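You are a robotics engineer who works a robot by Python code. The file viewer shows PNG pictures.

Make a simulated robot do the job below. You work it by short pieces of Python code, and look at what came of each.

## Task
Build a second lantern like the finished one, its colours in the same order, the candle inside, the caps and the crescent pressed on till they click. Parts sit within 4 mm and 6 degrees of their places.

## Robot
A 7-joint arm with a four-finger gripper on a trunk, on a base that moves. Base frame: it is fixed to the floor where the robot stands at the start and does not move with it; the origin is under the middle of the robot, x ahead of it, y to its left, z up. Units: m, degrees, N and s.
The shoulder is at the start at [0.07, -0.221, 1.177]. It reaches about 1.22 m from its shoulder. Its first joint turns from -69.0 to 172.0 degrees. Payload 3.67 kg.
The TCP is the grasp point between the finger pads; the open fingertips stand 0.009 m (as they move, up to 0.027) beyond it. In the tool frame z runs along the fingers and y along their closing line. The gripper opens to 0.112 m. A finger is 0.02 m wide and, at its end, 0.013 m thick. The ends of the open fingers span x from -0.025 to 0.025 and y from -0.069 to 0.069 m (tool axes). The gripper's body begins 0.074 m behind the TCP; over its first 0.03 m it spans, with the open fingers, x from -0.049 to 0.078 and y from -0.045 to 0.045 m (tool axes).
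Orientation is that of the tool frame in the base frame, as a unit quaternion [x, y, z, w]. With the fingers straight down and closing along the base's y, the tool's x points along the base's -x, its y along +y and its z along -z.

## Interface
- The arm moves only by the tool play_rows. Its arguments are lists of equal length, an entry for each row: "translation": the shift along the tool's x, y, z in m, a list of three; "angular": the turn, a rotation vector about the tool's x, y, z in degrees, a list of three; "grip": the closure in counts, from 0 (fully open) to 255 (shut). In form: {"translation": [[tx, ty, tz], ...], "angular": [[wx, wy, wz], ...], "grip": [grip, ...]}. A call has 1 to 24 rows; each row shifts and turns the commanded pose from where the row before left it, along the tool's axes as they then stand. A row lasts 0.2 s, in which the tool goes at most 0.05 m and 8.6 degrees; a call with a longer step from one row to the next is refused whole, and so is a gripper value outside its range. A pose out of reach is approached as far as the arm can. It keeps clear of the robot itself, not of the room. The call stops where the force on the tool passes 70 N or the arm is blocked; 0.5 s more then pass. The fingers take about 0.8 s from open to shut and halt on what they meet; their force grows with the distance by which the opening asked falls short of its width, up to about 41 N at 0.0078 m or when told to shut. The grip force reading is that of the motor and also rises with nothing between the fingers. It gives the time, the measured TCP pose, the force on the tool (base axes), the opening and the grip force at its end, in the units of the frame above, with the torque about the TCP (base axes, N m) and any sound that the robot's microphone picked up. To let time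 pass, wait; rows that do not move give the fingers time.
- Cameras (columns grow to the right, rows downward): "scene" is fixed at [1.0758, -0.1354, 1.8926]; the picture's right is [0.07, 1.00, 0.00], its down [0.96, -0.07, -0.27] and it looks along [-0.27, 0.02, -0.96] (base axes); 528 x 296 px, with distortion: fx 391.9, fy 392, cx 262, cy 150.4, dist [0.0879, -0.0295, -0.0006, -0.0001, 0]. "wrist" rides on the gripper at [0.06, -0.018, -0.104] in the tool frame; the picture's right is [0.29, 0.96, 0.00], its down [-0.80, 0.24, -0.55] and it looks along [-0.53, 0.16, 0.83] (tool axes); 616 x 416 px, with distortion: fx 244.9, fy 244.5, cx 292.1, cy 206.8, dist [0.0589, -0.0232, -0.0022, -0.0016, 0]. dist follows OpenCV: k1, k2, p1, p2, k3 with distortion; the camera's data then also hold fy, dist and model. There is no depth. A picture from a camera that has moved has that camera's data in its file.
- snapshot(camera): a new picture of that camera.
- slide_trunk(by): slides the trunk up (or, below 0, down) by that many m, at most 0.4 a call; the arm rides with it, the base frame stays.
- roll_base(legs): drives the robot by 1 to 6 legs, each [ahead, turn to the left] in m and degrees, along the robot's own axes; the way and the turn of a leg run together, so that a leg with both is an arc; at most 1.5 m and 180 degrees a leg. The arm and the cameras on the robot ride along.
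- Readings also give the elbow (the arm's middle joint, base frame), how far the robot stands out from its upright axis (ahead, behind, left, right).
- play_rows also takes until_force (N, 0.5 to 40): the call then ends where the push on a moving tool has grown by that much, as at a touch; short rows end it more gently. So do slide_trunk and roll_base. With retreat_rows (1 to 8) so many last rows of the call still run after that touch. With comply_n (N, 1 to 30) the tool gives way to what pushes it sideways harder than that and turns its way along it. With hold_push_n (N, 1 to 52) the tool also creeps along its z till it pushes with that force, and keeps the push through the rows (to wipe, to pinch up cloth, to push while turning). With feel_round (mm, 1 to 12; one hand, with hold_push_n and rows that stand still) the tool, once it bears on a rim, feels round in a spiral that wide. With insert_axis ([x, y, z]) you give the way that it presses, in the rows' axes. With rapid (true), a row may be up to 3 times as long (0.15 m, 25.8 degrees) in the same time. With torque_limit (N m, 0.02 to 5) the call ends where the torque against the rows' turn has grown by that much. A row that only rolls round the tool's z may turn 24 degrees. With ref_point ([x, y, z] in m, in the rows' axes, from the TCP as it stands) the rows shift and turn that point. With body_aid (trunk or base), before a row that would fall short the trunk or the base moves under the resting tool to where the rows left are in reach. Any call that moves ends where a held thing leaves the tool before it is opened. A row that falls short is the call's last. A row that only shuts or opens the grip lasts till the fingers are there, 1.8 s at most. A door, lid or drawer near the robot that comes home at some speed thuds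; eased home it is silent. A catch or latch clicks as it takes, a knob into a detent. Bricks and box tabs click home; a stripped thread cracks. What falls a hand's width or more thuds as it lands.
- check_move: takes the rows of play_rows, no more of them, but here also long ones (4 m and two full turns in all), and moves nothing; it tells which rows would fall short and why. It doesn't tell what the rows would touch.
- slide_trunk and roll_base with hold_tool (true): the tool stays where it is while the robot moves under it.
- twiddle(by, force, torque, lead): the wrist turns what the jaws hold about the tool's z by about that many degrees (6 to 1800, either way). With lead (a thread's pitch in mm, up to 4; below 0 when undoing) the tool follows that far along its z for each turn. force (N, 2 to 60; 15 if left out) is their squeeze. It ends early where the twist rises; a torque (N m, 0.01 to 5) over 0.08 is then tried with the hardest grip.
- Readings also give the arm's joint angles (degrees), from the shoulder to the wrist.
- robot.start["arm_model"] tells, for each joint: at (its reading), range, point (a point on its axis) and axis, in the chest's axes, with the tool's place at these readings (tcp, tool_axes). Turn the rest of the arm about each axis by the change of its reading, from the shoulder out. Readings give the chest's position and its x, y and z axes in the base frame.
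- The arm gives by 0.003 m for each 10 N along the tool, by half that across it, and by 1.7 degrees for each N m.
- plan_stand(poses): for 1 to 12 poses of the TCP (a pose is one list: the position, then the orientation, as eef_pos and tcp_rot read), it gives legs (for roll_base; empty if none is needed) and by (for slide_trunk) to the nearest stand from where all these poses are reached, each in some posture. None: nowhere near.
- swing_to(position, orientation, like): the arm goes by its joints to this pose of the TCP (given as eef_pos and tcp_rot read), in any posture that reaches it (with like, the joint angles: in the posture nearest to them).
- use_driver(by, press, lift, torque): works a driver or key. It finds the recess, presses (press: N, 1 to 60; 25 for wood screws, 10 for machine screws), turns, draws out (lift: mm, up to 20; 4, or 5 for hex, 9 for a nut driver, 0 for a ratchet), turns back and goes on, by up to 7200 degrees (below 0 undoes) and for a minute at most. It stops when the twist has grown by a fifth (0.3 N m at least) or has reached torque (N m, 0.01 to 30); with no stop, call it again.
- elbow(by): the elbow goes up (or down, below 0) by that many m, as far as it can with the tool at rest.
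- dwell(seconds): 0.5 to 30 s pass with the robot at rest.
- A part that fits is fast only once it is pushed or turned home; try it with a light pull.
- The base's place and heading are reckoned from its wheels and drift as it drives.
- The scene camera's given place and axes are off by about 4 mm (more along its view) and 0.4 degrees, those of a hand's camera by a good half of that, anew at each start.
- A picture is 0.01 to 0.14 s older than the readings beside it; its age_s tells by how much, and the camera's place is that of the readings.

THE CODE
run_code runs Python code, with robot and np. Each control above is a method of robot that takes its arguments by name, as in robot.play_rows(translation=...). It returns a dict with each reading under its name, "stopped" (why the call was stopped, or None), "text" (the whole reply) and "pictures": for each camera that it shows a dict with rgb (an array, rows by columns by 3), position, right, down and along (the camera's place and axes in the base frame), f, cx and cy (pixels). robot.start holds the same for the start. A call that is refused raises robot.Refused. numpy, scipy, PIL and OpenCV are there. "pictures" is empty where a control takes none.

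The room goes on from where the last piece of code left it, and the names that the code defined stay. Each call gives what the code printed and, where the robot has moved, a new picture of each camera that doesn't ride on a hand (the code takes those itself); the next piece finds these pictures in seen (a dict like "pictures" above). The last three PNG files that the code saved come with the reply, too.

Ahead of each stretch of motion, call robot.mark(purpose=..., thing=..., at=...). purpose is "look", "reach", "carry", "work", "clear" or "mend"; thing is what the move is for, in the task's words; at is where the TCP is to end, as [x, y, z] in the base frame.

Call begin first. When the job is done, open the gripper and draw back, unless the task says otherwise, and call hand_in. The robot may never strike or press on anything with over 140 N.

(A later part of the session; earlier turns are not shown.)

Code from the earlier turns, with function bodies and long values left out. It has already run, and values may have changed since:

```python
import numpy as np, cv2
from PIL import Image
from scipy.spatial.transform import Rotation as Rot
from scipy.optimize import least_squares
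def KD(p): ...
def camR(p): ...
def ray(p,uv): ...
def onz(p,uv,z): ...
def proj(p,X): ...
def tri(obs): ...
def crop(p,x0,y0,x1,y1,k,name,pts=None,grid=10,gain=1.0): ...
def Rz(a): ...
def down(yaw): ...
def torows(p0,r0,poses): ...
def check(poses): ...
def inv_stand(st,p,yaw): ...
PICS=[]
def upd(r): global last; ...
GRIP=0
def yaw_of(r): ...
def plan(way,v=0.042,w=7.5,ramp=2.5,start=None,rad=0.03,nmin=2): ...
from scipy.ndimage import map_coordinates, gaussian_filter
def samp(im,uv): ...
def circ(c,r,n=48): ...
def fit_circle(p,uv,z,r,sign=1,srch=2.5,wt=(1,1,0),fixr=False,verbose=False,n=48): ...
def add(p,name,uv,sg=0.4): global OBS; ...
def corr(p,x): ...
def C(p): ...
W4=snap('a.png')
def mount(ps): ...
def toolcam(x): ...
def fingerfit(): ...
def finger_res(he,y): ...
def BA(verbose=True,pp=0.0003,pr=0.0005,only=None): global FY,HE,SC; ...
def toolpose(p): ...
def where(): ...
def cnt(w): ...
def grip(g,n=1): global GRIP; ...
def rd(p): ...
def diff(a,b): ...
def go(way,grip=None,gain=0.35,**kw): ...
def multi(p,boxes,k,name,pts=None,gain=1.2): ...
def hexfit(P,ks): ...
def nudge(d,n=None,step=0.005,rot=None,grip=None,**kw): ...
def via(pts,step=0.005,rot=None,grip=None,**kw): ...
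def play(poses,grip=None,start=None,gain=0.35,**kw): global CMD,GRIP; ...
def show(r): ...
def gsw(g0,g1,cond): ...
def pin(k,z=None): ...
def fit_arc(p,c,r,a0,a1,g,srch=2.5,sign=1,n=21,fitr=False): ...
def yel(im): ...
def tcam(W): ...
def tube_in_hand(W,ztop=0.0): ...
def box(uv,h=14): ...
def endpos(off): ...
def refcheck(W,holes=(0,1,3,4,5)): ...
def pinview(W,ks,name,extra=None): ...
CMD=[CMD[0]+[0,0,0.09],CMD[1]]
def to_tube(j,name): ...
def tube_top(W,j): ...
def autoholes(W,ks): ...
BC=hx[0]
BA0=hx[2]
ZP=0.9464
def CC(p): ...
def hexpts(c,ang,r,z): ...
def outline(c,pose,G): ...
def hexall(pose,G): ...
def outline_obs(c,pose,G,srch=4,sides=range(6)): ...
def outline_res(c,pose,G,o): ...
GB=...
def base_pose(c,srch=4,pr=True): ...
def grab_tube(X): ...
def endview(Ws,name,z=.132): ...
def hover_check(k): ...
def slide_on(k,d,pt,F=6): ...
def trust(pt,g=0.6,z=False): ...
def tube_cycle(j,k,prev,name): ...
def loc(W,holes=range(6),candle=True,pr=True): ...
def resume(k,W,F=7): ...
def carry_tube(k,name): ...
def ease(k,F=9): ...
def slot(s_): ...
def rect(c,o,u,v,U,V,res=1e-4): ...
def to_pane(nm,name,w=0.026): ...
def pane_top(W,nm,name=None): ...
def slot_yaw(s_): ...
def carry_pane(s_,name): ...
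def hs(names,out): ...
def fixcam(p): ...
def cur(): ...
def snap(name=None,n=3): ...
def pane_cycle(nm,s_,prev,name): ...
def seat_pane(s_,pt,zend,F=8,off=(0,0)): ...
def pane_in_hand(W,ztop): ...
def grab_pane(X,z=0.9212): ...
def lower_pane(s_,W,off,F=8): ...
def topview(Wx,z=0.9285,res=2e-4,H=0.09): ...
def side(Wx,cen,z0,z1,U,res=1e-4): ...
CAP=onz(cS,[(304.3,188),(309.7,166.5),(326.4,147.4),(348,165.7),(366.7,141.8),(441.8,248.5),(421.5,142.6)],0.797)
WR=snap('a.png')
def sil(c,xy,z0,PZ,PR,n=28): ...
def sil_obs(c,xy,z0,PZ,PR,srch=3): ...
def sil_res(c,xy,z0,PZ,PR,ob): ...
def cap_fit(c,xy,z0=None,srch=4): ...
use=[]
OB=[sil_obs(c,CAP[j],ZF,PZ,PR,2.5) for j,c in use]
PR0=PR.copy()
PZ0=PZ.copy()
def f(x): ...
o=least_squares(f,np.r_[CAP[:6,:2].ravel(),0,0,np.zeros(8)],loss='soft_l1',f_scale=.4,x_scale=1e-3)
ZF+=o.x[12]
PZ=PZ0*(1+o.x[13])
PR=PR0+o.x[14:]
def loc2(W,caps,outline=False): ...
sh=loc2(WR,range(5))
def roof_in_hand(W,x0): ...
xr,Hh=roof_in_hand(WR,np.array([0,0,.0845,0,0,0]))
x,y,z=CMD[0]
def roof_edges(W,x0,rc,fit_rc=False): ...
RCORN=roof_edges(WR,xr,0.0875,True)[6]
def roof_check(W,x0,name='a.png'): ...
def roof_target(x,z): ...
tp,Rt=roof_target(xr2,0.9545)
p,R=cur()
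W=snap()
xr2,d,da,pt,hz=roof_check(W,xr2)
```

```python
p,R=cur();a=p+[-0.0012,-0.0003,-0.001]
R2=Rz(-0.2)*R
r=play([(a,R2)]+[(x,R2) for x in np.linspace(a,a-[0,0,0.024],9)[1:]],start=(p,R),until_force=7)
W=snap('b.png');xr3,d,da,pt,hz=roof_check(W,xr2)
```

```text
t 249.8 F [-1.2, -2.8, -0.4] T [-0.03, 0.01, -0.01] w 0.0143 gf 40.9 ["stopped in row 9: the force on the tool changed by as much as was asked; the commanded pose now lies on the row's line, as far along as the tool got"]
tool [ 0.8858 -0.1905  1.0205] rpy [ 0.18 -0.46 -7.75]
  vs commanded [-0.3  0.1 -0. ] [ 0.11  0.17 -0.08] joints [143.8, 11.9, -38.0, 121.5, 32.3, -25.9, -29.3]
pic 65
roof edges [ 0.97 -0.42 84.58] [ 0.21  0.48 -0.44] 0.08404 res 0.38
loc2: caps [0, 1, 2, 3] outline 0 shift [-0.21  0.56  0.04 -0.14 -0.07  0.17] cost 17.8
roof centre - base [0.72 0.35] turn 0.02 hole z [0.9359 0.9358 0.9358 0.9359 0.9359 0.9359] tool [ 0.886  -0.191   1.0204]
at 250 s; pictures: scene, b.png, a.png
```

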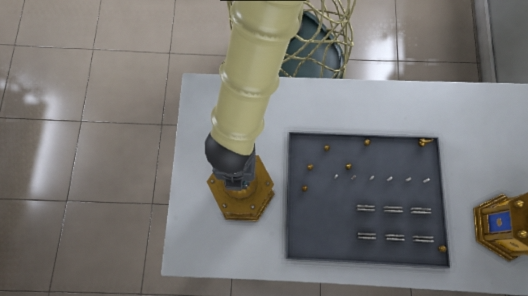

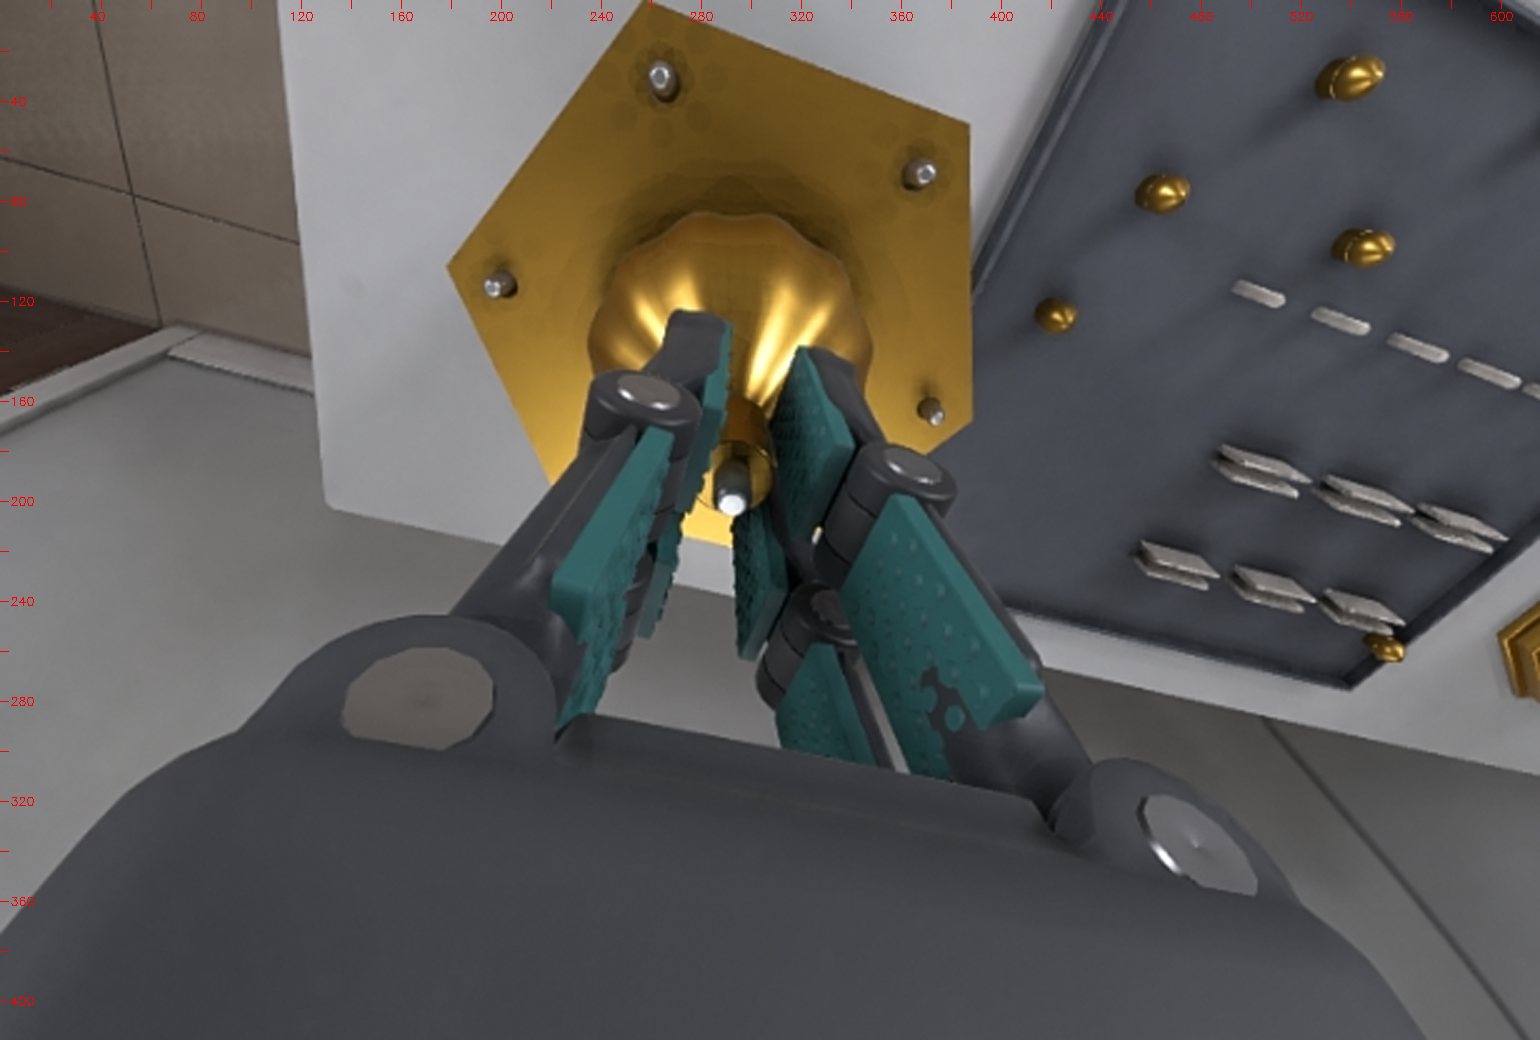

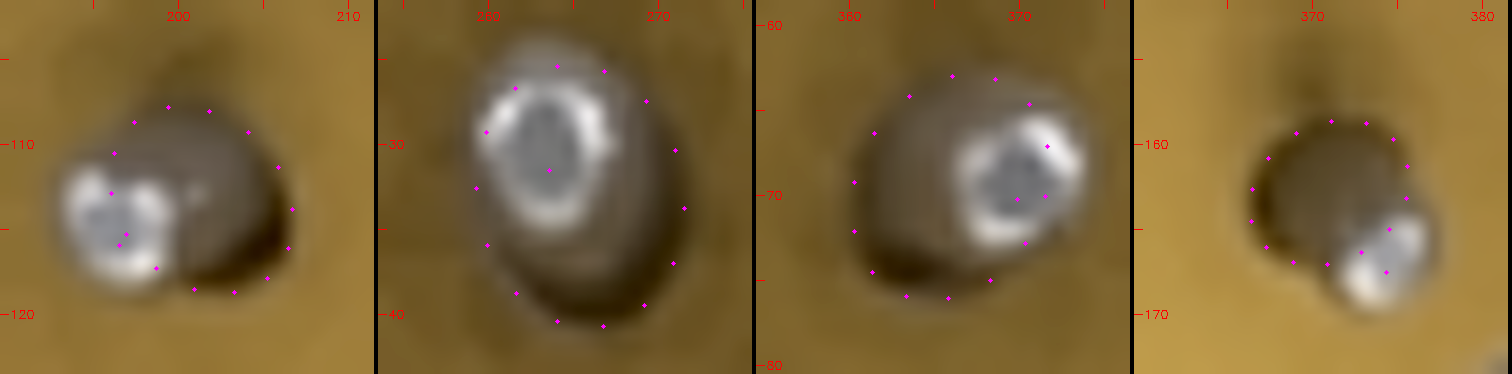

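```python
WROOF=W
ta=np.radians(-7.25);TX=np.array([np.cos(ta),np.sin(ta),0]);TY=np.array([-TX[1],TX[0],0])
def tv(Wx,X,z,H=.04,res=1.6e-4):
    c=Wx.get('cam_true') or CC(Wx);print(np.round(np.array(c['position'])-[X[0],X[1],z],3));return rect(c,np.array([X[0],X[1],z]),TY,TX,H,H,res)
for i in (23,27,30,47,51,55): loc2(PICS[i],range(6))
Image.fromarray(np.hstack([tv(PICS[i],CAP[4],0.794) for i in (15,19,33)])).save('a.png')
Image.fromarray(np.hstack([tv(PICS[i],CAP[5],0.794) for i in (2,51,55)])).save('b.png')
Image.fromarray(np.hstack([tv(PICS[i],CAP[6],0.794) for i in (15,23,0)])).save('c.png')
```

```text
loc2: caps [0, 3] outline 0 shift [-1.24 -0.17 -1.22 -0.36 -0.28 -0.27] cost 30.8
loc2: caps [3] outline 0 shift [-0.75 -0.27  0.8   0.1  -0.09  0.07] cost 16.9
loc2: caps [5] outline 0 shift [ 0.01 -0.61 -0.09  0.1  -0.02  0.1 ] cost 7.3
loc2: caps [3, 4] outline 0 shift [-1.45 -0.18  1.22  0.   -0.35 -0.21] cost 13.7
loc2: caps [4] outline 0 shift [-0.51  0.39  1.01 -0.06 -0.2   0.08] cost 6.5
loc2: caps [] outline 0 shift [0. 0. 0. 0. 0. 0.] cost 0.0
[ 0.034 -0.067  0.261]
[ 0.041 -0.017  0.263]
[ 0.198 -0.098  0.257]
[-0.24  -0.038  0.35 ]
[-0.091 -0.097  0.259]
[-0.02  -0.105  0.261]
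[ 0.019 -0.22   0.261]
[ 0.036 -0.121  0.262]
[ 0.215 -0.402  0.439]
at 250 s; pictures: a.png, b.png, c.png
```

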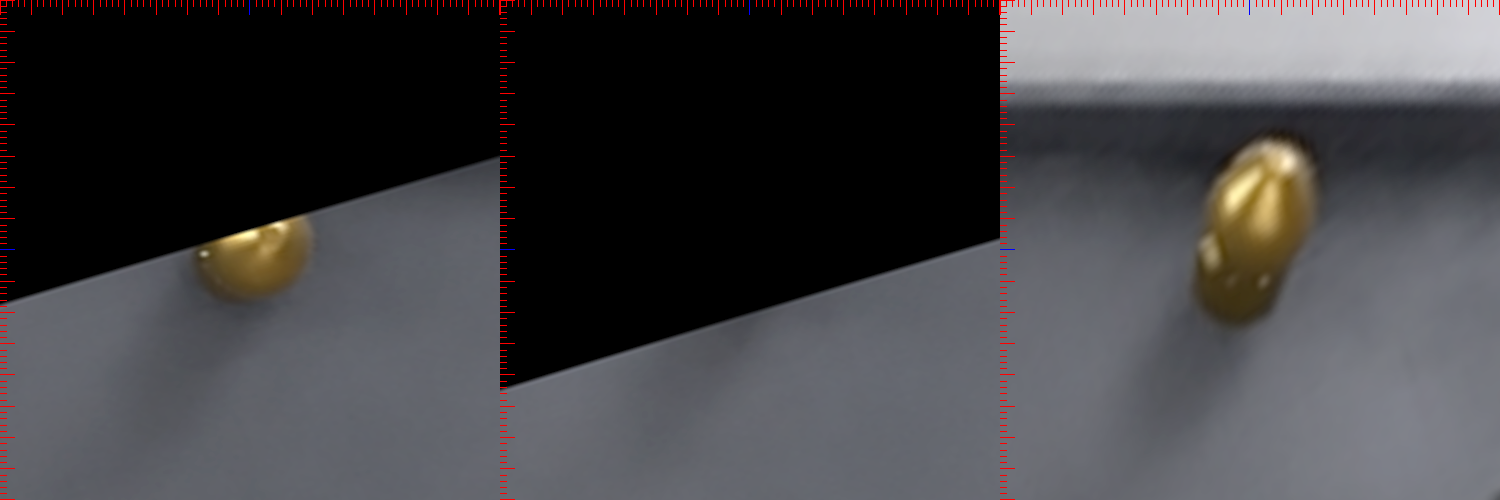

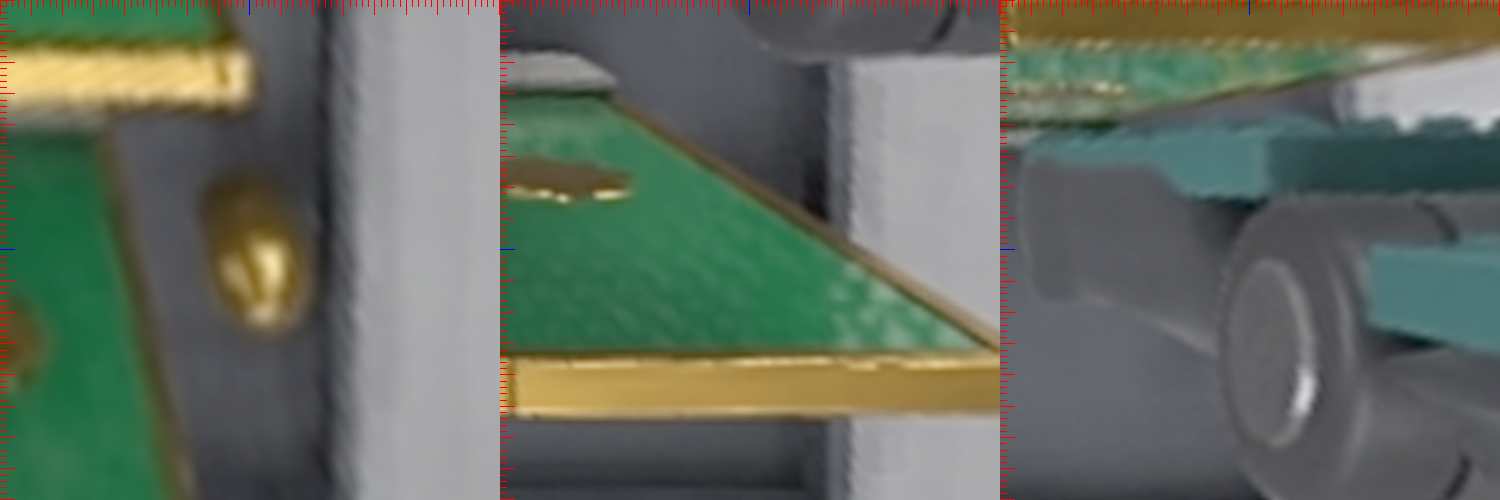

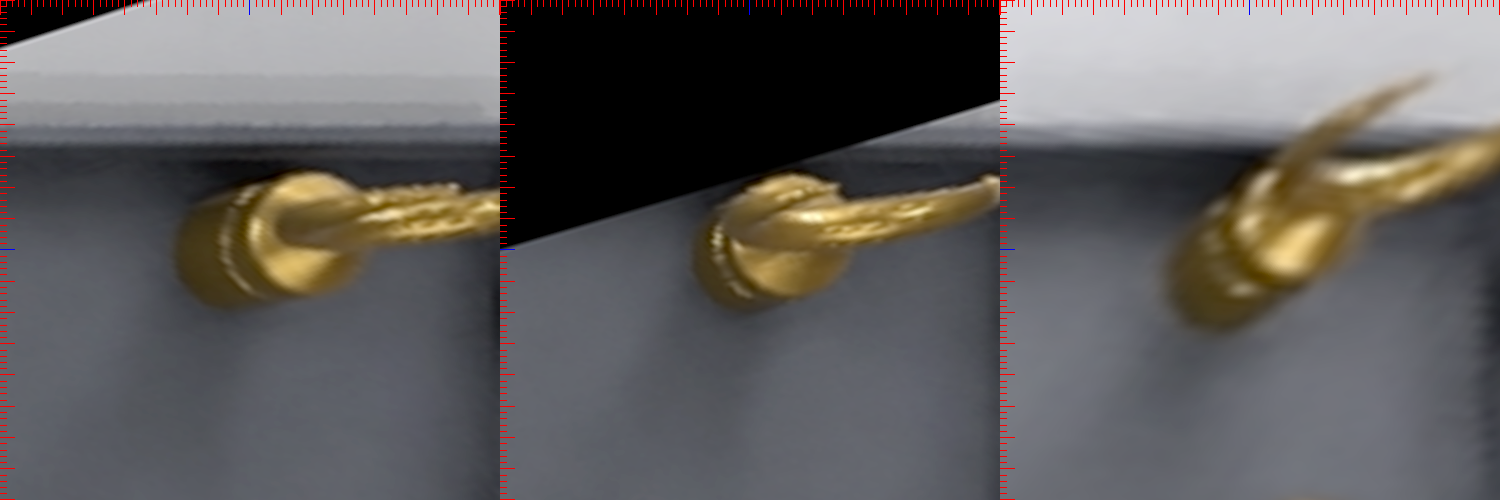

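```python
trust(pt,.5)
x,y,z=CMD[0]
robot.mark(purpose='clear',thing='the roof',at=[x,y,1.07]);grip(cnt(0.026))
X=CAP[0];robot.mark(purpose='reach',thing='the first cap',at=[X[0],X[1],0.8145])
r=go([((x,y,1.075),down(-7.25),0.015),((X[0],X[1],1.07),down(-7.25),0.06),((X[0],X[1],0.846),down(-7.25))])
W=snap('a.png');sh=loc2(W,range(5));p,R=toolpose(W);pt=p-sh;print('true tool - cap',(pt[:2]-X[:2])*1e3,pt[2]);print(cap_fit(W['cam_true'],X));trust(pt,.4)
```

```text
true - commanded [-0.  -0.5  0. ]
t 250.7 F [1.4, 0.3, -1.3] T [-0.02, 0.04, -0.02] w 0.0259 gf 0.2 ['mean force: [-1.22, -1.03, 0.2]']
t 253.7 F [0.2, 0.3, -0.3] T [0.05, 0.01, -0.01] w 0.0259 gf 0.1 []
tool [ 0.8895 -0.0163  0.8463] rpy [ 0.25  0.07 -7.22]
  vs commanded [0.3 0.8 0.3] [0.25 0.04 0.03] joints [124.9, 9.9, -16.5, 115.8, 42.6, -12.0, -22.2]
pic 66
loc2: caps [0] outline 0 shift [-0.56  0.42  0.21 -0.03 -0.07 -0.02] cost 15.0
true tool - cap [0.8545 0.3688] 0.8461240982349982
(array([ 0.8893, -0.0171]), np.float64(0.5827262415853613), np.int64(27))
true - commanded [0.8 0.3 0. ]
at 254 s; pictures: scene, a.png
```

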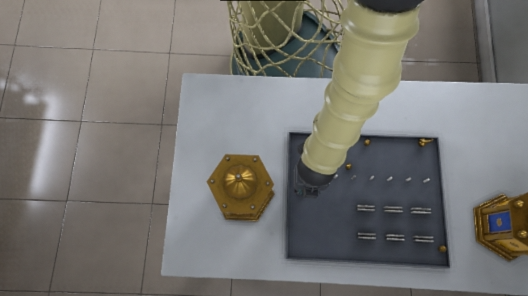

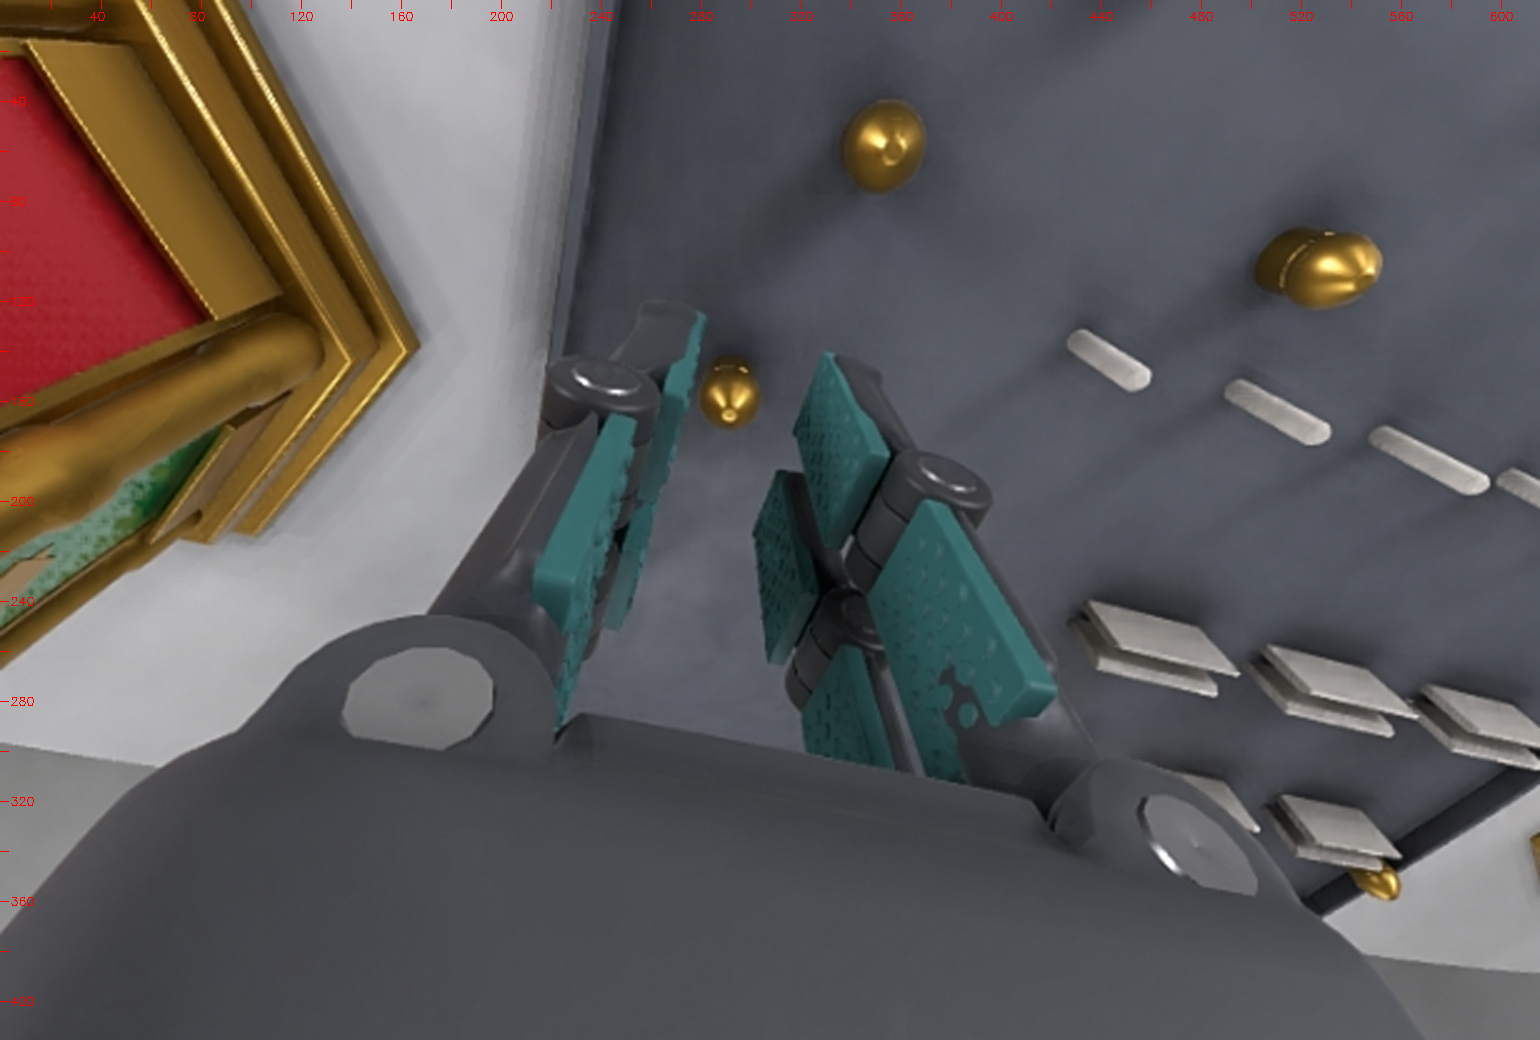

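```python
c=W['cam_true']
pts=np.vstack([sil(c,CAP[j],ZF,PZ,PR,40)[0] for j in (0,1,3)])
multi(W,[box(proj(c,CAP[0]),22),box(proj(c,CAP[1]),24),box(proj(c,CAP[3]),32)],10,'a.png',pts=pts)
def grab_at(d,g=cnt(0.002)):
    p,R=cur();d=np.array(d)
    ps=[(p+d*np.array([f,f,h]),R) for f,h in((.6,.25),(1,.6),(1,.88),(1,1),(1,1))]
    return play(ps,[GRIP]*4+[g],start=(p,R))
r=grab_at([-0.0006,-0.0003,0.815-pt[2]])
Wg=snap();sh=loc2(Wg,range(1,5));ptg=toolpose(Wg)[0]-sh;print(ptg)
zb=ptg[2]-ZF
def capview(Wx,zb,name,xy=(0,0)):
    tc=tcam(Wx);pts=np.vstack([sil(tc,xy,zb,-PZ,PR,40)[0],proj(tc,[xy[0],xy[1],zb-.0235])])
    crop(Wx,265,140,325,205,14,name,pts=pts,grid=5,gain=1.4)
capview(Wg,zb,'b.png')
```

```text
t 255.2 F [-1.0, -0.6, 0.7] T [-0.02, -0.01, 0.02] w 0.0125 gf 37.3 []
tool [ 0.8893 -0.0188  0.8148] rpy [ 0.3   0.1  -7.25]
  vs commanded [ 0.3 -1.4 -0.1] [ 0.27  0.06 -0.  ] joints [121.8, 12.1, -14.6, 114.2, 42.5, -9.5, -22.6]
pic 67
loc2: caps [] outline 0 shift [0. 0. 0. 0. 0. 0.] cost 0.0
[ 0.8893 -0.0188  0.8148]
at 255 s; pictures: scene, a.png, b.png
```

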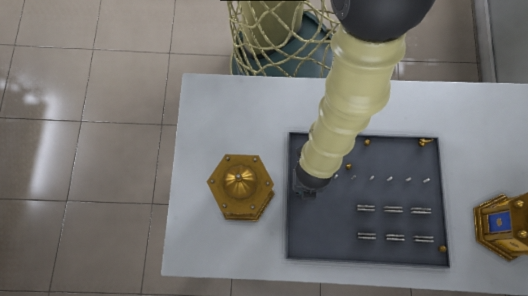

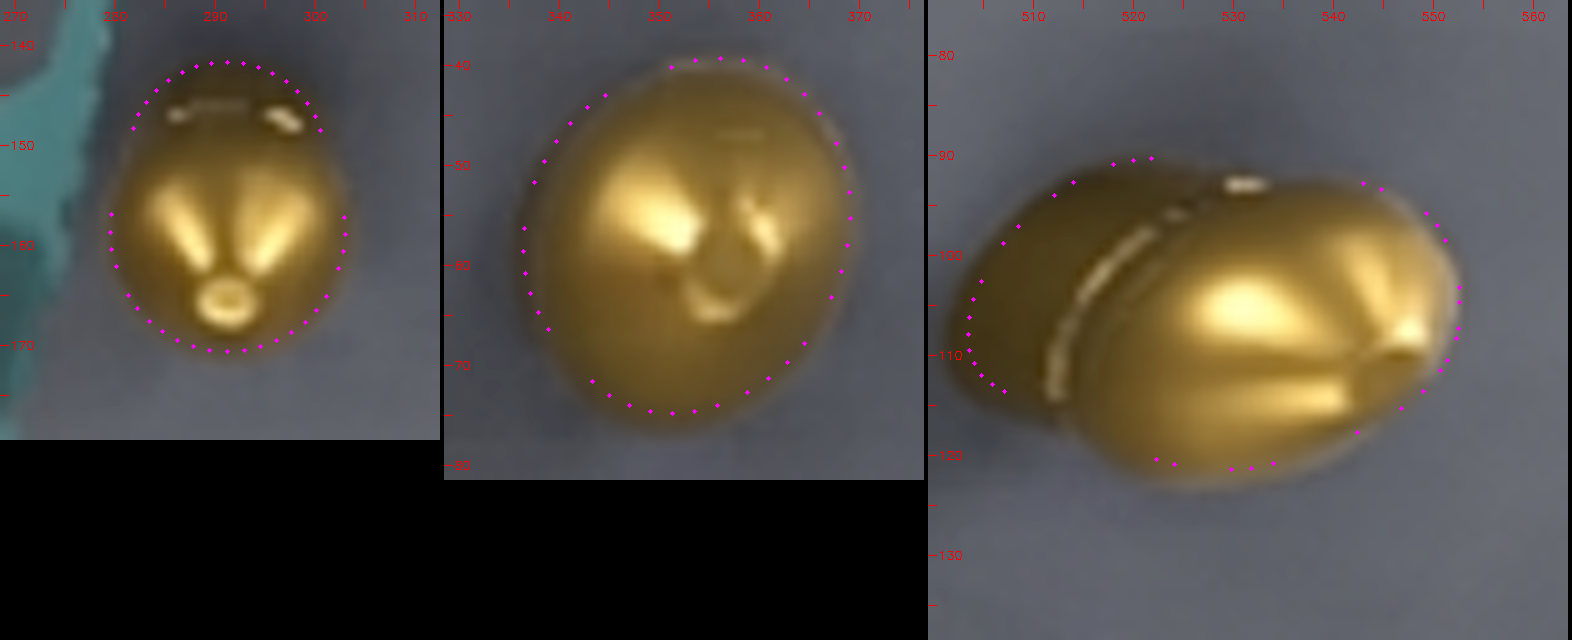

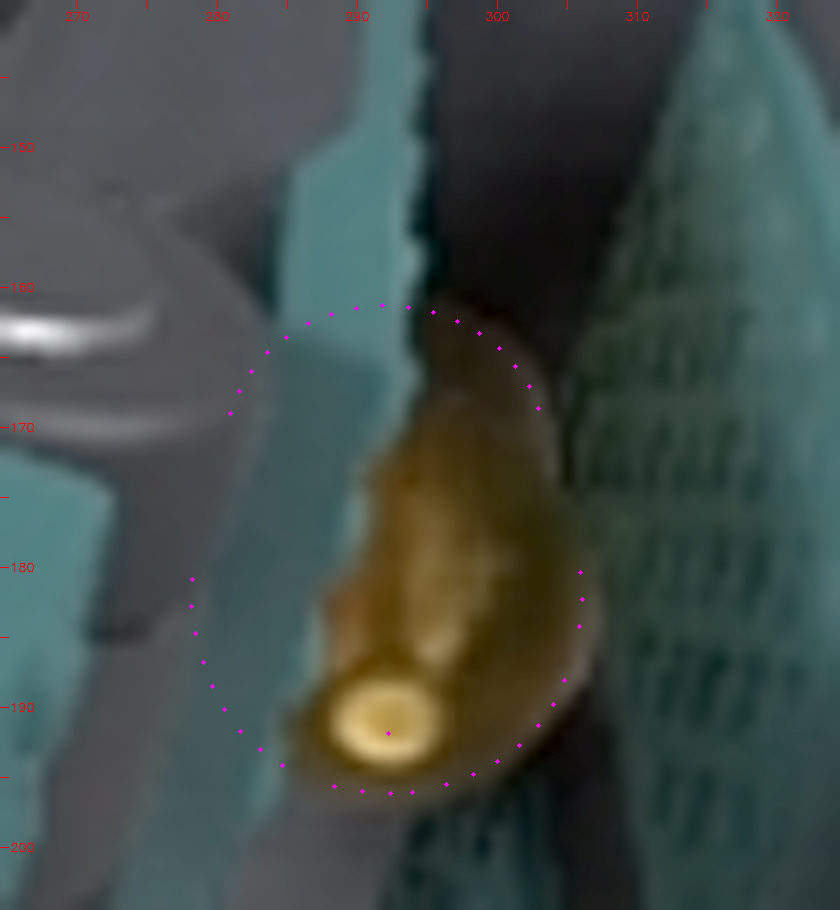

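```python
BC0=BC.copy();RF=np.array([BC0[0]+0.00072,BC0[1]+0.00035,BA0+0.02]);ZR=0.9359
BC=BC0+np.array([-0.0005,0.0])
def roof_obs(c,pose,srch=4):
    V=hexpts(pose,pose[2],RCORN,ZR);im=c['rgb'];g=gaussian_filter(im.astype(float),(.4,.4,0));out=[];ds=np.linspace(-srch,srch,41);o=np.array(c['position'])
    for i in range(6):
        j=(i+1)%6;a=np.radians(pose[2]+60*i+30);nw=np.array([np.cos(a),np.sin(a),0])
        low=(V[i]-o)@nw<0     # the camera sees this edge's side: the outline is its lower edge
        for t in np.linspace(.08,.92,22):
            X=V[i]+t*(V[j]-V[i])-([0,0,.005] if low else 0);d=(X-o)@camR(c)
            if d[2]<.03 or abs(d[0]/d[2])>1.3 or abs(d[1]/d[2])>.9: continue
            q=proj(c,X)
            if not(7<q[0]<608 and 7<q[1]<408): continue
            u=proj(c,X+(V[j]-V[i])*.02)-q;n=np.array([u[1],-u[0]])/np.linalg.norm(u);n*=np.sign(n@(proj(c,X+nw*.001)-q))
            P=q+ds[:,None]*n;v=map_coordinates(g[...,2],[P[:,1],P[:,0]],order=3,mode='nearest');gr=np.gradient(v,ds);k=gr.argmax()
            if k in(0,40) or gr[k]<10: continue
            e=P[k];A=im[int(round(np.clip(e[1]-3*n[1],0,415))),int(round(np.clip(e[0]-3*n[0],0,615)))].astype(float);B=im[int(round(np.clip(e[1]+3*n[1],0,415))),int(round(np.clip(e[0]+3*n[0],0,615)))].astype(float)
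            if A[0]-A[2]>35 and abs(B[0]-B[2])<22 and not FMASK[int(e[1]),int(e[0])]: out.append((i,t,low,*e,*n))
    return np.array(out).reshape(-1,7)
def roof_res(c,pose,o):
    V=hexpts(pose,pose[2],RCORN,ZR);i=o[:,0].astype(int);X=V[i]+o[:,1:2]*(V[(i+1)%6]-V[i])-o[:,2:3]*[0,0,.005]
    return np.sum((proj(c,X).reshape(-1,2)-o[:,3:5])*o[:,5:7],1)
FMASK=np.zeros((416,616),np.uint8)
cv2.fillPoly(FMASK,[np.array([(262,118),(300,120),(318,130),(342,136),(360,168),(388,182),(392,205),(422,270),(445,298),(500,318),(580,416),(0,416),(0,340),(90,285),(150,240),(178,238),(228,165),(232,148),(258,140)])],1)
def loc3(W,pr=True):
    c=C(W);x=np.zeros(6)
    def cam(x):
        q=dict(c);q['position']=c['position']-x[:3];M=Rot.from_rotvec(x[3:]).as_matrix()@camR(c);q['right'],q['down'],q['along']=M.T;return q
    for it in range(3):
        ob=roof_obs(cam(x),RF,6 if it==0 else 2.5)
        o=least_squares(lambda x:np.r_[x[:3]/.0009,x[3:]/.0012,roof_res(cam(x),RF,ob)/.6],x,loss='soft_l1',f_scale=1.5,x_scale=1e-3);x=o.x
    if pr: print('loc3: sides',np.bincount(ob[:,0].astype(int),minlength=6),'shift',np.round(x*1e3,2),'res',round(np.median(np.abs(o.fun[6:]))*.6,2))
    W['cam_true']=cam(x);return x[:3]
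loc3(WROOF)
def pinview2(W,ks,name):
    c=W['cam_true'];ks=[k for k in ks if ((pin(k)-c['position'])@camR(c))[2]>.03];pp=proj(c,[pin(k) for k in range(6)])
    ks=[k for k in ks if 0<pp[k][0]<616 and 0<pp[k][1]<416];print('rods shown',ks,np.round(pp[ks],1).tolist())
    if ks: multi(W,[box(pp[k]) for k in ks],13,name,pts=np.vstack([pp]+[proj(c,circ(pin(k)-[0,0,.002],.003,10)) for k in ks]))
def cap_yaw(k): return (BA0+0.08+60*k-90+45)%180-45
def carry_cap(k,name,zb,ztop=1.075):
    P=pin(k);robot.mark(purpose='carry',thing=name,at=[P[0],P[1],ZR+zb])
    x,y,z=CMD[0];Y=down(cap_yaw(k))
    return go([((x,y,z+0.03),CMD[1],0.01),((x,y,ztop),None,0.07),((P[0],P[1],ztop),Y,0.02),((P[0],P[1],ZP+zb+0.007),Y)])
print([cap_yaw(k) for k in range(6)])
r=carry_cap(4,'the first cap',zb)
W=snap('a.png');sh=loc3(W);p,R=toolpose(W);pt=p-sh;trust(pt,.3);b=pt+R.apply([0,0,zb]);print('cap end - rod',(b-pin(4))*1e3)
pinview2(W,(3,2,1),'b.png')
```

```text
loc3: sides [ 2 22 20 22 18  0] shift [-0.18  0.54 -0.1  -0.02 -0.17 -0.43] res 0.12
[np.float64(112.74606264607081), np.float64(-7.253937353929189), np.float64(52.74606264607081), np.float64(112.74606264607081), np.float64(-7.253937353929189), np.float64(52.74606264607081)]
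t 258.9 F [-0.8, -0.4, -0.9] T [0.0, 0.0, 0.01] w 0.0125 gf 38.0 []
tool [ 0.8761 -0.2573  0.983 ] rpy [-0.12 -0.04 -7.2 ]
  vs commanded [ 0.3  1.5 -0.2] [-0.13 -0.03  0.05] joints [143.4, 20.3, -41.0, 120.4, 28.6, -22.0, -33.5]
pic 68
loc3: sides [ 7 22 22  0  0  0] shift [-0.58  0.4  -0.07  0.04 -0.1   0.65] res 0.42
true - commanded [0.8 0.8 0. ]
cap end - rod [0.856  1.0042 6.8209]
rods shown [3, 2, 1] [[388.7, 80.0], [500.9, 119.4], [477.4, 217.6]]
at 259 s; pictures: scene, a.png, b.png
```

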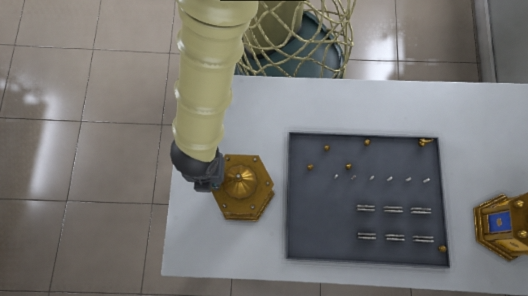

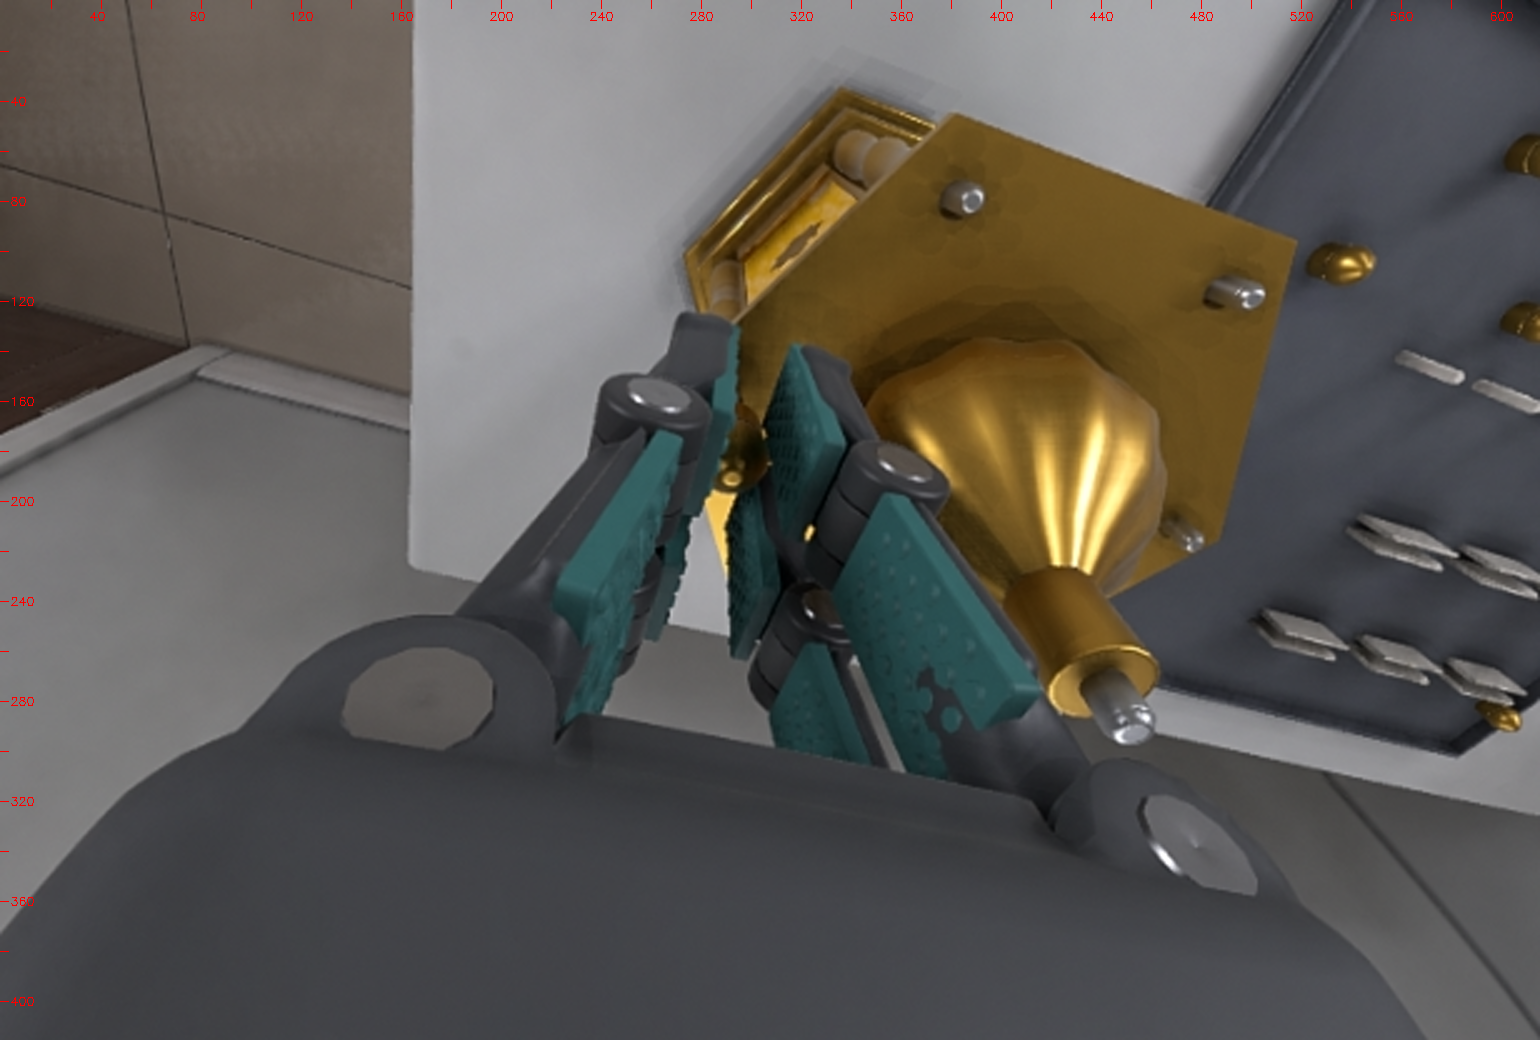

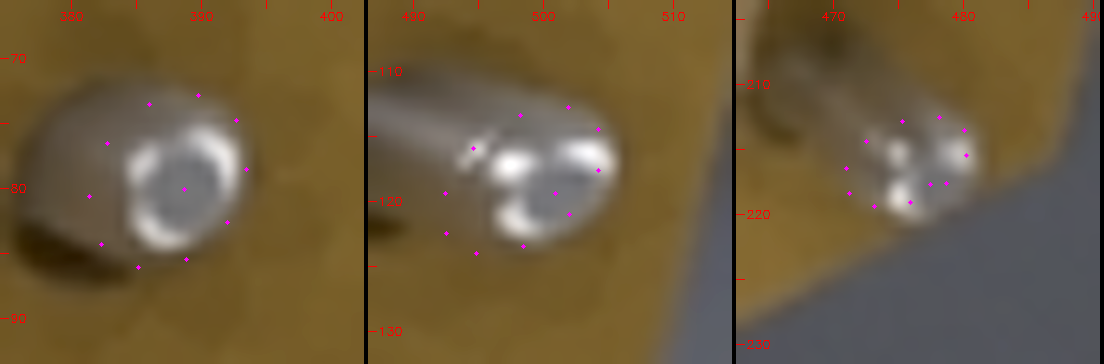

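```python
p,R=cur();d=pin(4)-b;a=p+[d[0],d[1],-0.002];zend=p[2]-(b[2]-ZR)-0.003
r=play([(a,R)]+[(x,R) for x in np.linspace(a,[a[0],a[1],zend],10)[1:]],start=(p,R),until_force=8)
print(r['text'][-400:])
def cap_state(k,zb):
    W=snap();sh=loc3(W);p,R=toolpose(W);pt=p-sh;b=pt+R.apply([0,0,zb]);print('cap end - rod xy',np.round((b-pin(k))[:2]*1e3,1),'above roof',round((b[2]-ZR)*1e3,1));return W,pt,b
W,pt,b=cap_state(4,zb);capview(W,zb,'a.png')
```

```text
t 261.6 F [1.6, 0.5, 1.6] T [0.03, -0.06, 0.0] w 0.0125 gf 37.0 ["stopped in row 10: the force on the tool changed by as much as was asked; the commanded pose now lies on the row's line, as far along as the tool got"]
tool [ 0.8764 -0.2582  0.9687] rpy [-0.02 -0.16 -7.2 ]
  vs commanded [1.2 1.1 0. ] [-0.02 -0.15  0.04] joints [142.5, 21.8, -40.1, 120.2, 28.6, -20.3, -33.7]
vel left (down, up): [-0.718, 0.122]
robot x, y, heading: [0.1652, 0.0421, 30.1]
stands out: [0.521, 0.28, 0.3, 0.682]
chest position: [0.1662, 0.0444, 1.2706]
chest axes: [[0.8656, 0.5007, -0.0002], [-0.5007, 0.8656, 0.0005], [0.0004, -0.0003, 1.0]]
stopped in row 10: the force on the tool changed by as much as was asked; the commanded pose now lies on the row's line, as far along as the tool got
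pic 69
loc3: sides [ 4 22 22  0  0  0] shift [ 0.61  1.4   0.17 -0.18 -0.15  0.04] res 0.32
cap end - rod xy [ 0.1 -0.8] above roof 2.7
at 262 s; pictures: scene, a.png
```

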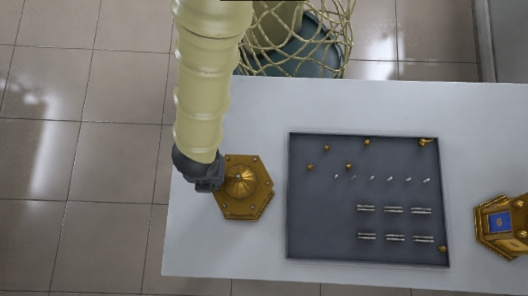

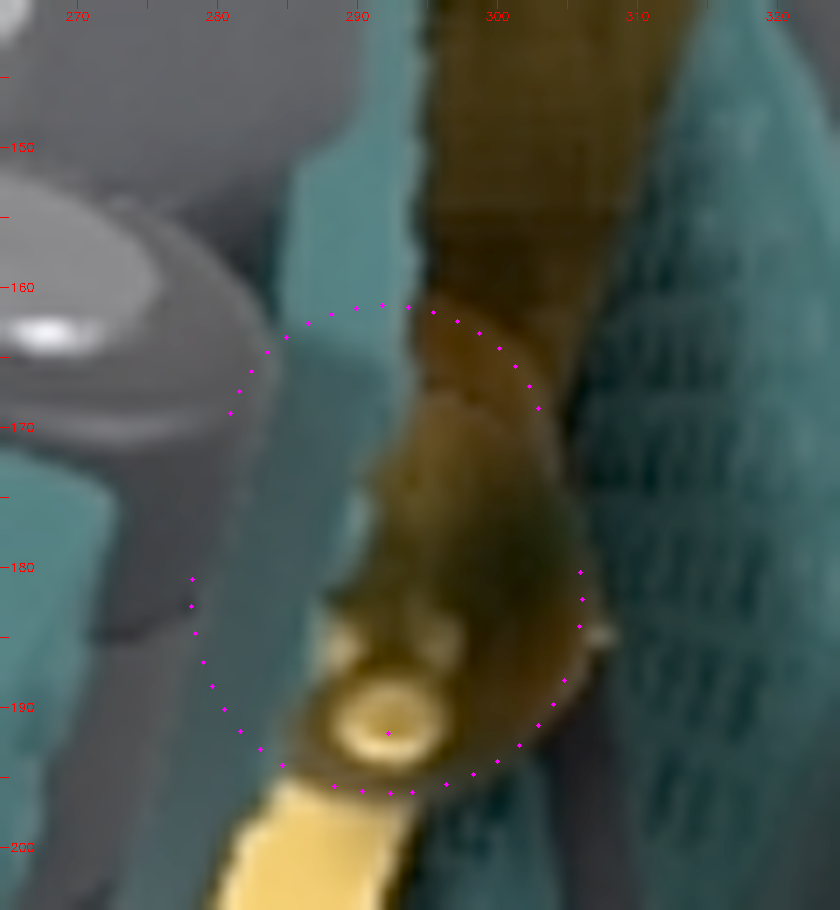

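```python
robot.mark(purpose='work',thing='the first cap',at=[pin(4)[0],pin(4)[1],ZR+zb])
p,R=cur()
r=play([(p-[0,0,z],R) for z in np.arange(1,8)*0.002],start=(p,R),until_force=25)
W,pt,b=cap_state(4,zb);capview(W,zb,'a.png')
```

```text
t 263.7 F [0.5, 0.7, 0.2] T [0.04, -0.03, 0.01] w 0.0125 gf 37.7 ["stopped in row 7: the force on the tool changed by as much as was asked; the commanded pose now lies on the row's line, as far along as the tool got"]
tool [ 0.876  -0.2588  0.9657] rpy [-0.04 -0.42 -7.2 ]
  vs commanded [ 0.6  0.3 -0. ] [-0.07 -0.38  0.04] joints [142.5, 22.2, -39.9, 120.2, 28.4, -19.8, -33.7]
pic 70
loc3: sides [ 4 22 22  0  0  0] shift [ 0.13 -0.27 -0.08  0.3  -0.09  2.08] res 0.35
cap end - rod xy [0.2 0.2] above roof -0.0
at 264 s; pictures: scene, a.png
```

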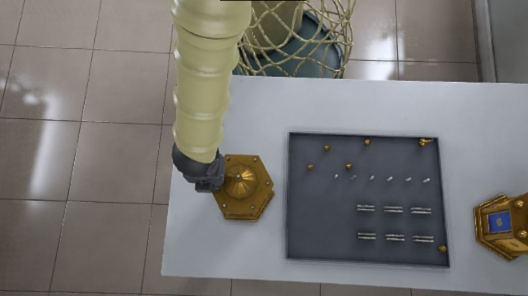

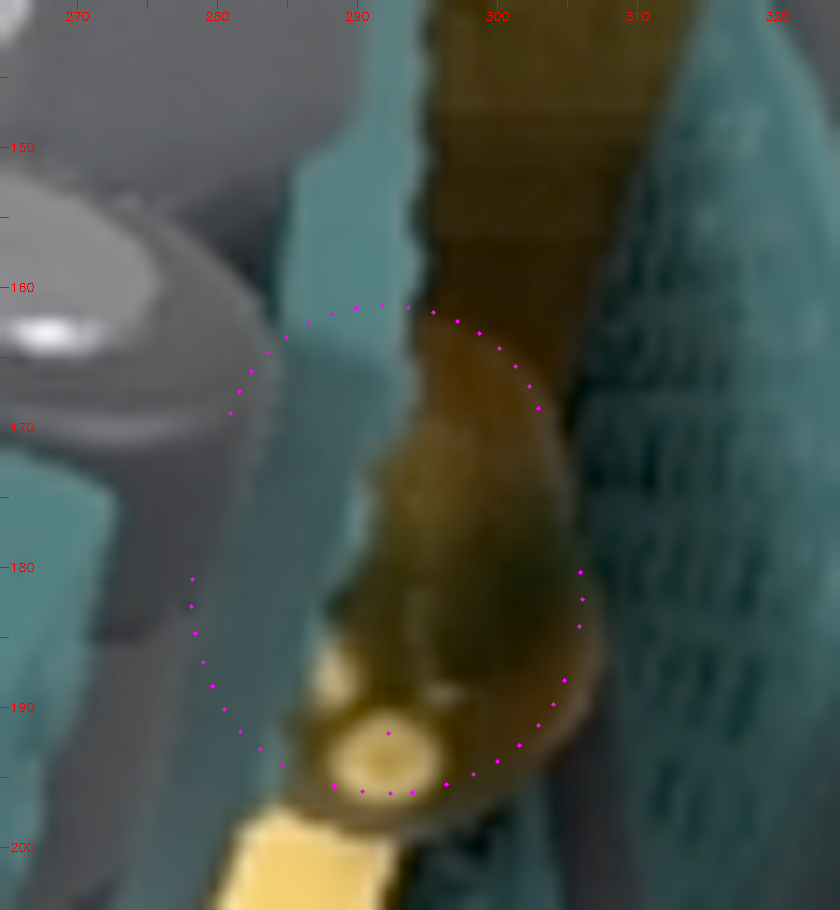

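```python
print(r['text']);print([k for k in r.keys()])
def cap_tip(Wx,guess=(292.2,192)):
    g=Wx['rgb'].astype(float)@[1,1,0];best=None;a=np.linspace(0,2*np.pi,24,endpoint=False)
    for u in np.arange(guess[0]-4,guess[0]+4,.1):
        for v in np.arange(guess[1]-16,guess[1]+12,.2):
            s_=map_coordinates(g,[np.r_[v+2.4*np.sin(a),v+4.3*np.sin(a)],np.r_[u+2.9*np.cos(a),u+4.9*np.cos(a)]],order=1);sc=np.median(s_[:24])-np.median(s_[24:])
            if best is None or sc>best[0]: best=(sc,u,v)
    tc=tcam(Wx);d=ray(tc,best[1:])[0];o=tc['position'];t=-(o[:2]@d[:2])/(d[:2]@d[:2]);X=o+t*d
    print('tip px',np.round(best[1:],1),'score',round(best[0]),'on the axis at',np.round(X*1e3,1));return X
for i in (67,68,69,70):
    X=cap_tip(PICS[i]);c=PICS[i].get('cam_true');print(i,'tip z in the room',toolpose(dict(PICS[i],position=PICS[i]['position']-(C(PICS[i])['position']-c['position'])))[0][2]-X[2])
c=PICS[66]['cam_true'];print(tri([(c,(291.2,165.7)),(PICS[67]['cam_true'],(292.2,190.9))]))
print(onz(c,(291.2,165.7),.8085),onz(c,(356.3,60.3),.8085),onz(c,(545.5,112),.8085),CAP[[0,1,3]])
```

```text
time_s: 263.7
eef_pos: [0.8754, -0.259, 0.9666]
tcp_rot: [0.062, 0.998, -0.001, 0.004]
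force: [0.5, 0.7, 0.2]
ft_torque: [0.04, -0.03, 0.01]
grip_width: 0.0125
grasp_force: 37.7
joint angles: [142.5, 22.2, -39.9, 120.2, 28.4, -19.8, -33.7]
elbow: [0.7146, -0.1498, 1.6271]
joints allow a turn about the tool's z of: [240.0, -220.0]
trunk travel left (down, up): [-0.718, 0.122]
robot x, y, heading: [0.1652, 0.0421, 30.1]
stands out: [0.52, 0.28, 0.3, 0.682]
chest position: [0.1659, 0.0445, 1.2689]
chest axes: [[0.8656, 0.5007, 0.0001], [-0.5007, 0.8656, 0.0], [-0.0001, 0.0, 1.0]]
stopped in row 7: the force on the tool changed by as much as was asked; the commanded pose now lies on the row's line, as far along as the tool got
['stopped', 'text', 'time_s', 'eef_pos', 'tcp_rot', 'force', 'ft_torque', 'grip_width', 'grasp_force', 'joint angles', 'elbow', "joints allow a turn about the tool's z of", 'trunk travel left (down, up)', 'robot x, y, heading', 'stands out', 'chest position', 'chest axes', 'stopped in row 7', 'pictures']
tip px [292.1 191.2] score 179 on the axis at [-0.  -0.   7.1]
67 tip z in the room 0.8077540315143538
tip px [292.  200.2] score 281 on the axis at [-0.  -0.1 -1.8]
68 tip z in the room 0.9848734818901566
tip px [289.9 199. ] score 192 on the axis at [-0.3 -1.1 -0.7]
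69 tip z in the room 0.9691894897971641
tip px [289.4 201.6] score 214 on the axis at [-0.4 -1.3 -3.1]
70 tip z in the room 0.9688171289478037
(array([ 0.8937, -0.0171,  0.7994]), [array([-1.1,  0.1]), array([ 1.3, -0.1])])
[ 0.8895 -0.0172  0.8085] [0.8298 0.0051 0.8085] [0.837  0.1136 0.8085] [[ 0.8892 -0.0171  0.797 ]
 [ 0.8291  0.0058  0.797 ]
 [ 0.8364  0.1152  0.797 ]]
at 264 s; pictures: none, as the robot has not moved
```

```python
crop(W4,490,240,616,370,9,'a.png',gain=1.3,grid=5)
crop(PICS[27],480,230,616,416,7,'b.png',gain=1.3,grid=5)
crop(PICS[30],400,180,616,416,5,'c.png',gain=1.3,grid=5)
```

```text
at 264 s; pictures: a.png, b.png, c.png
```

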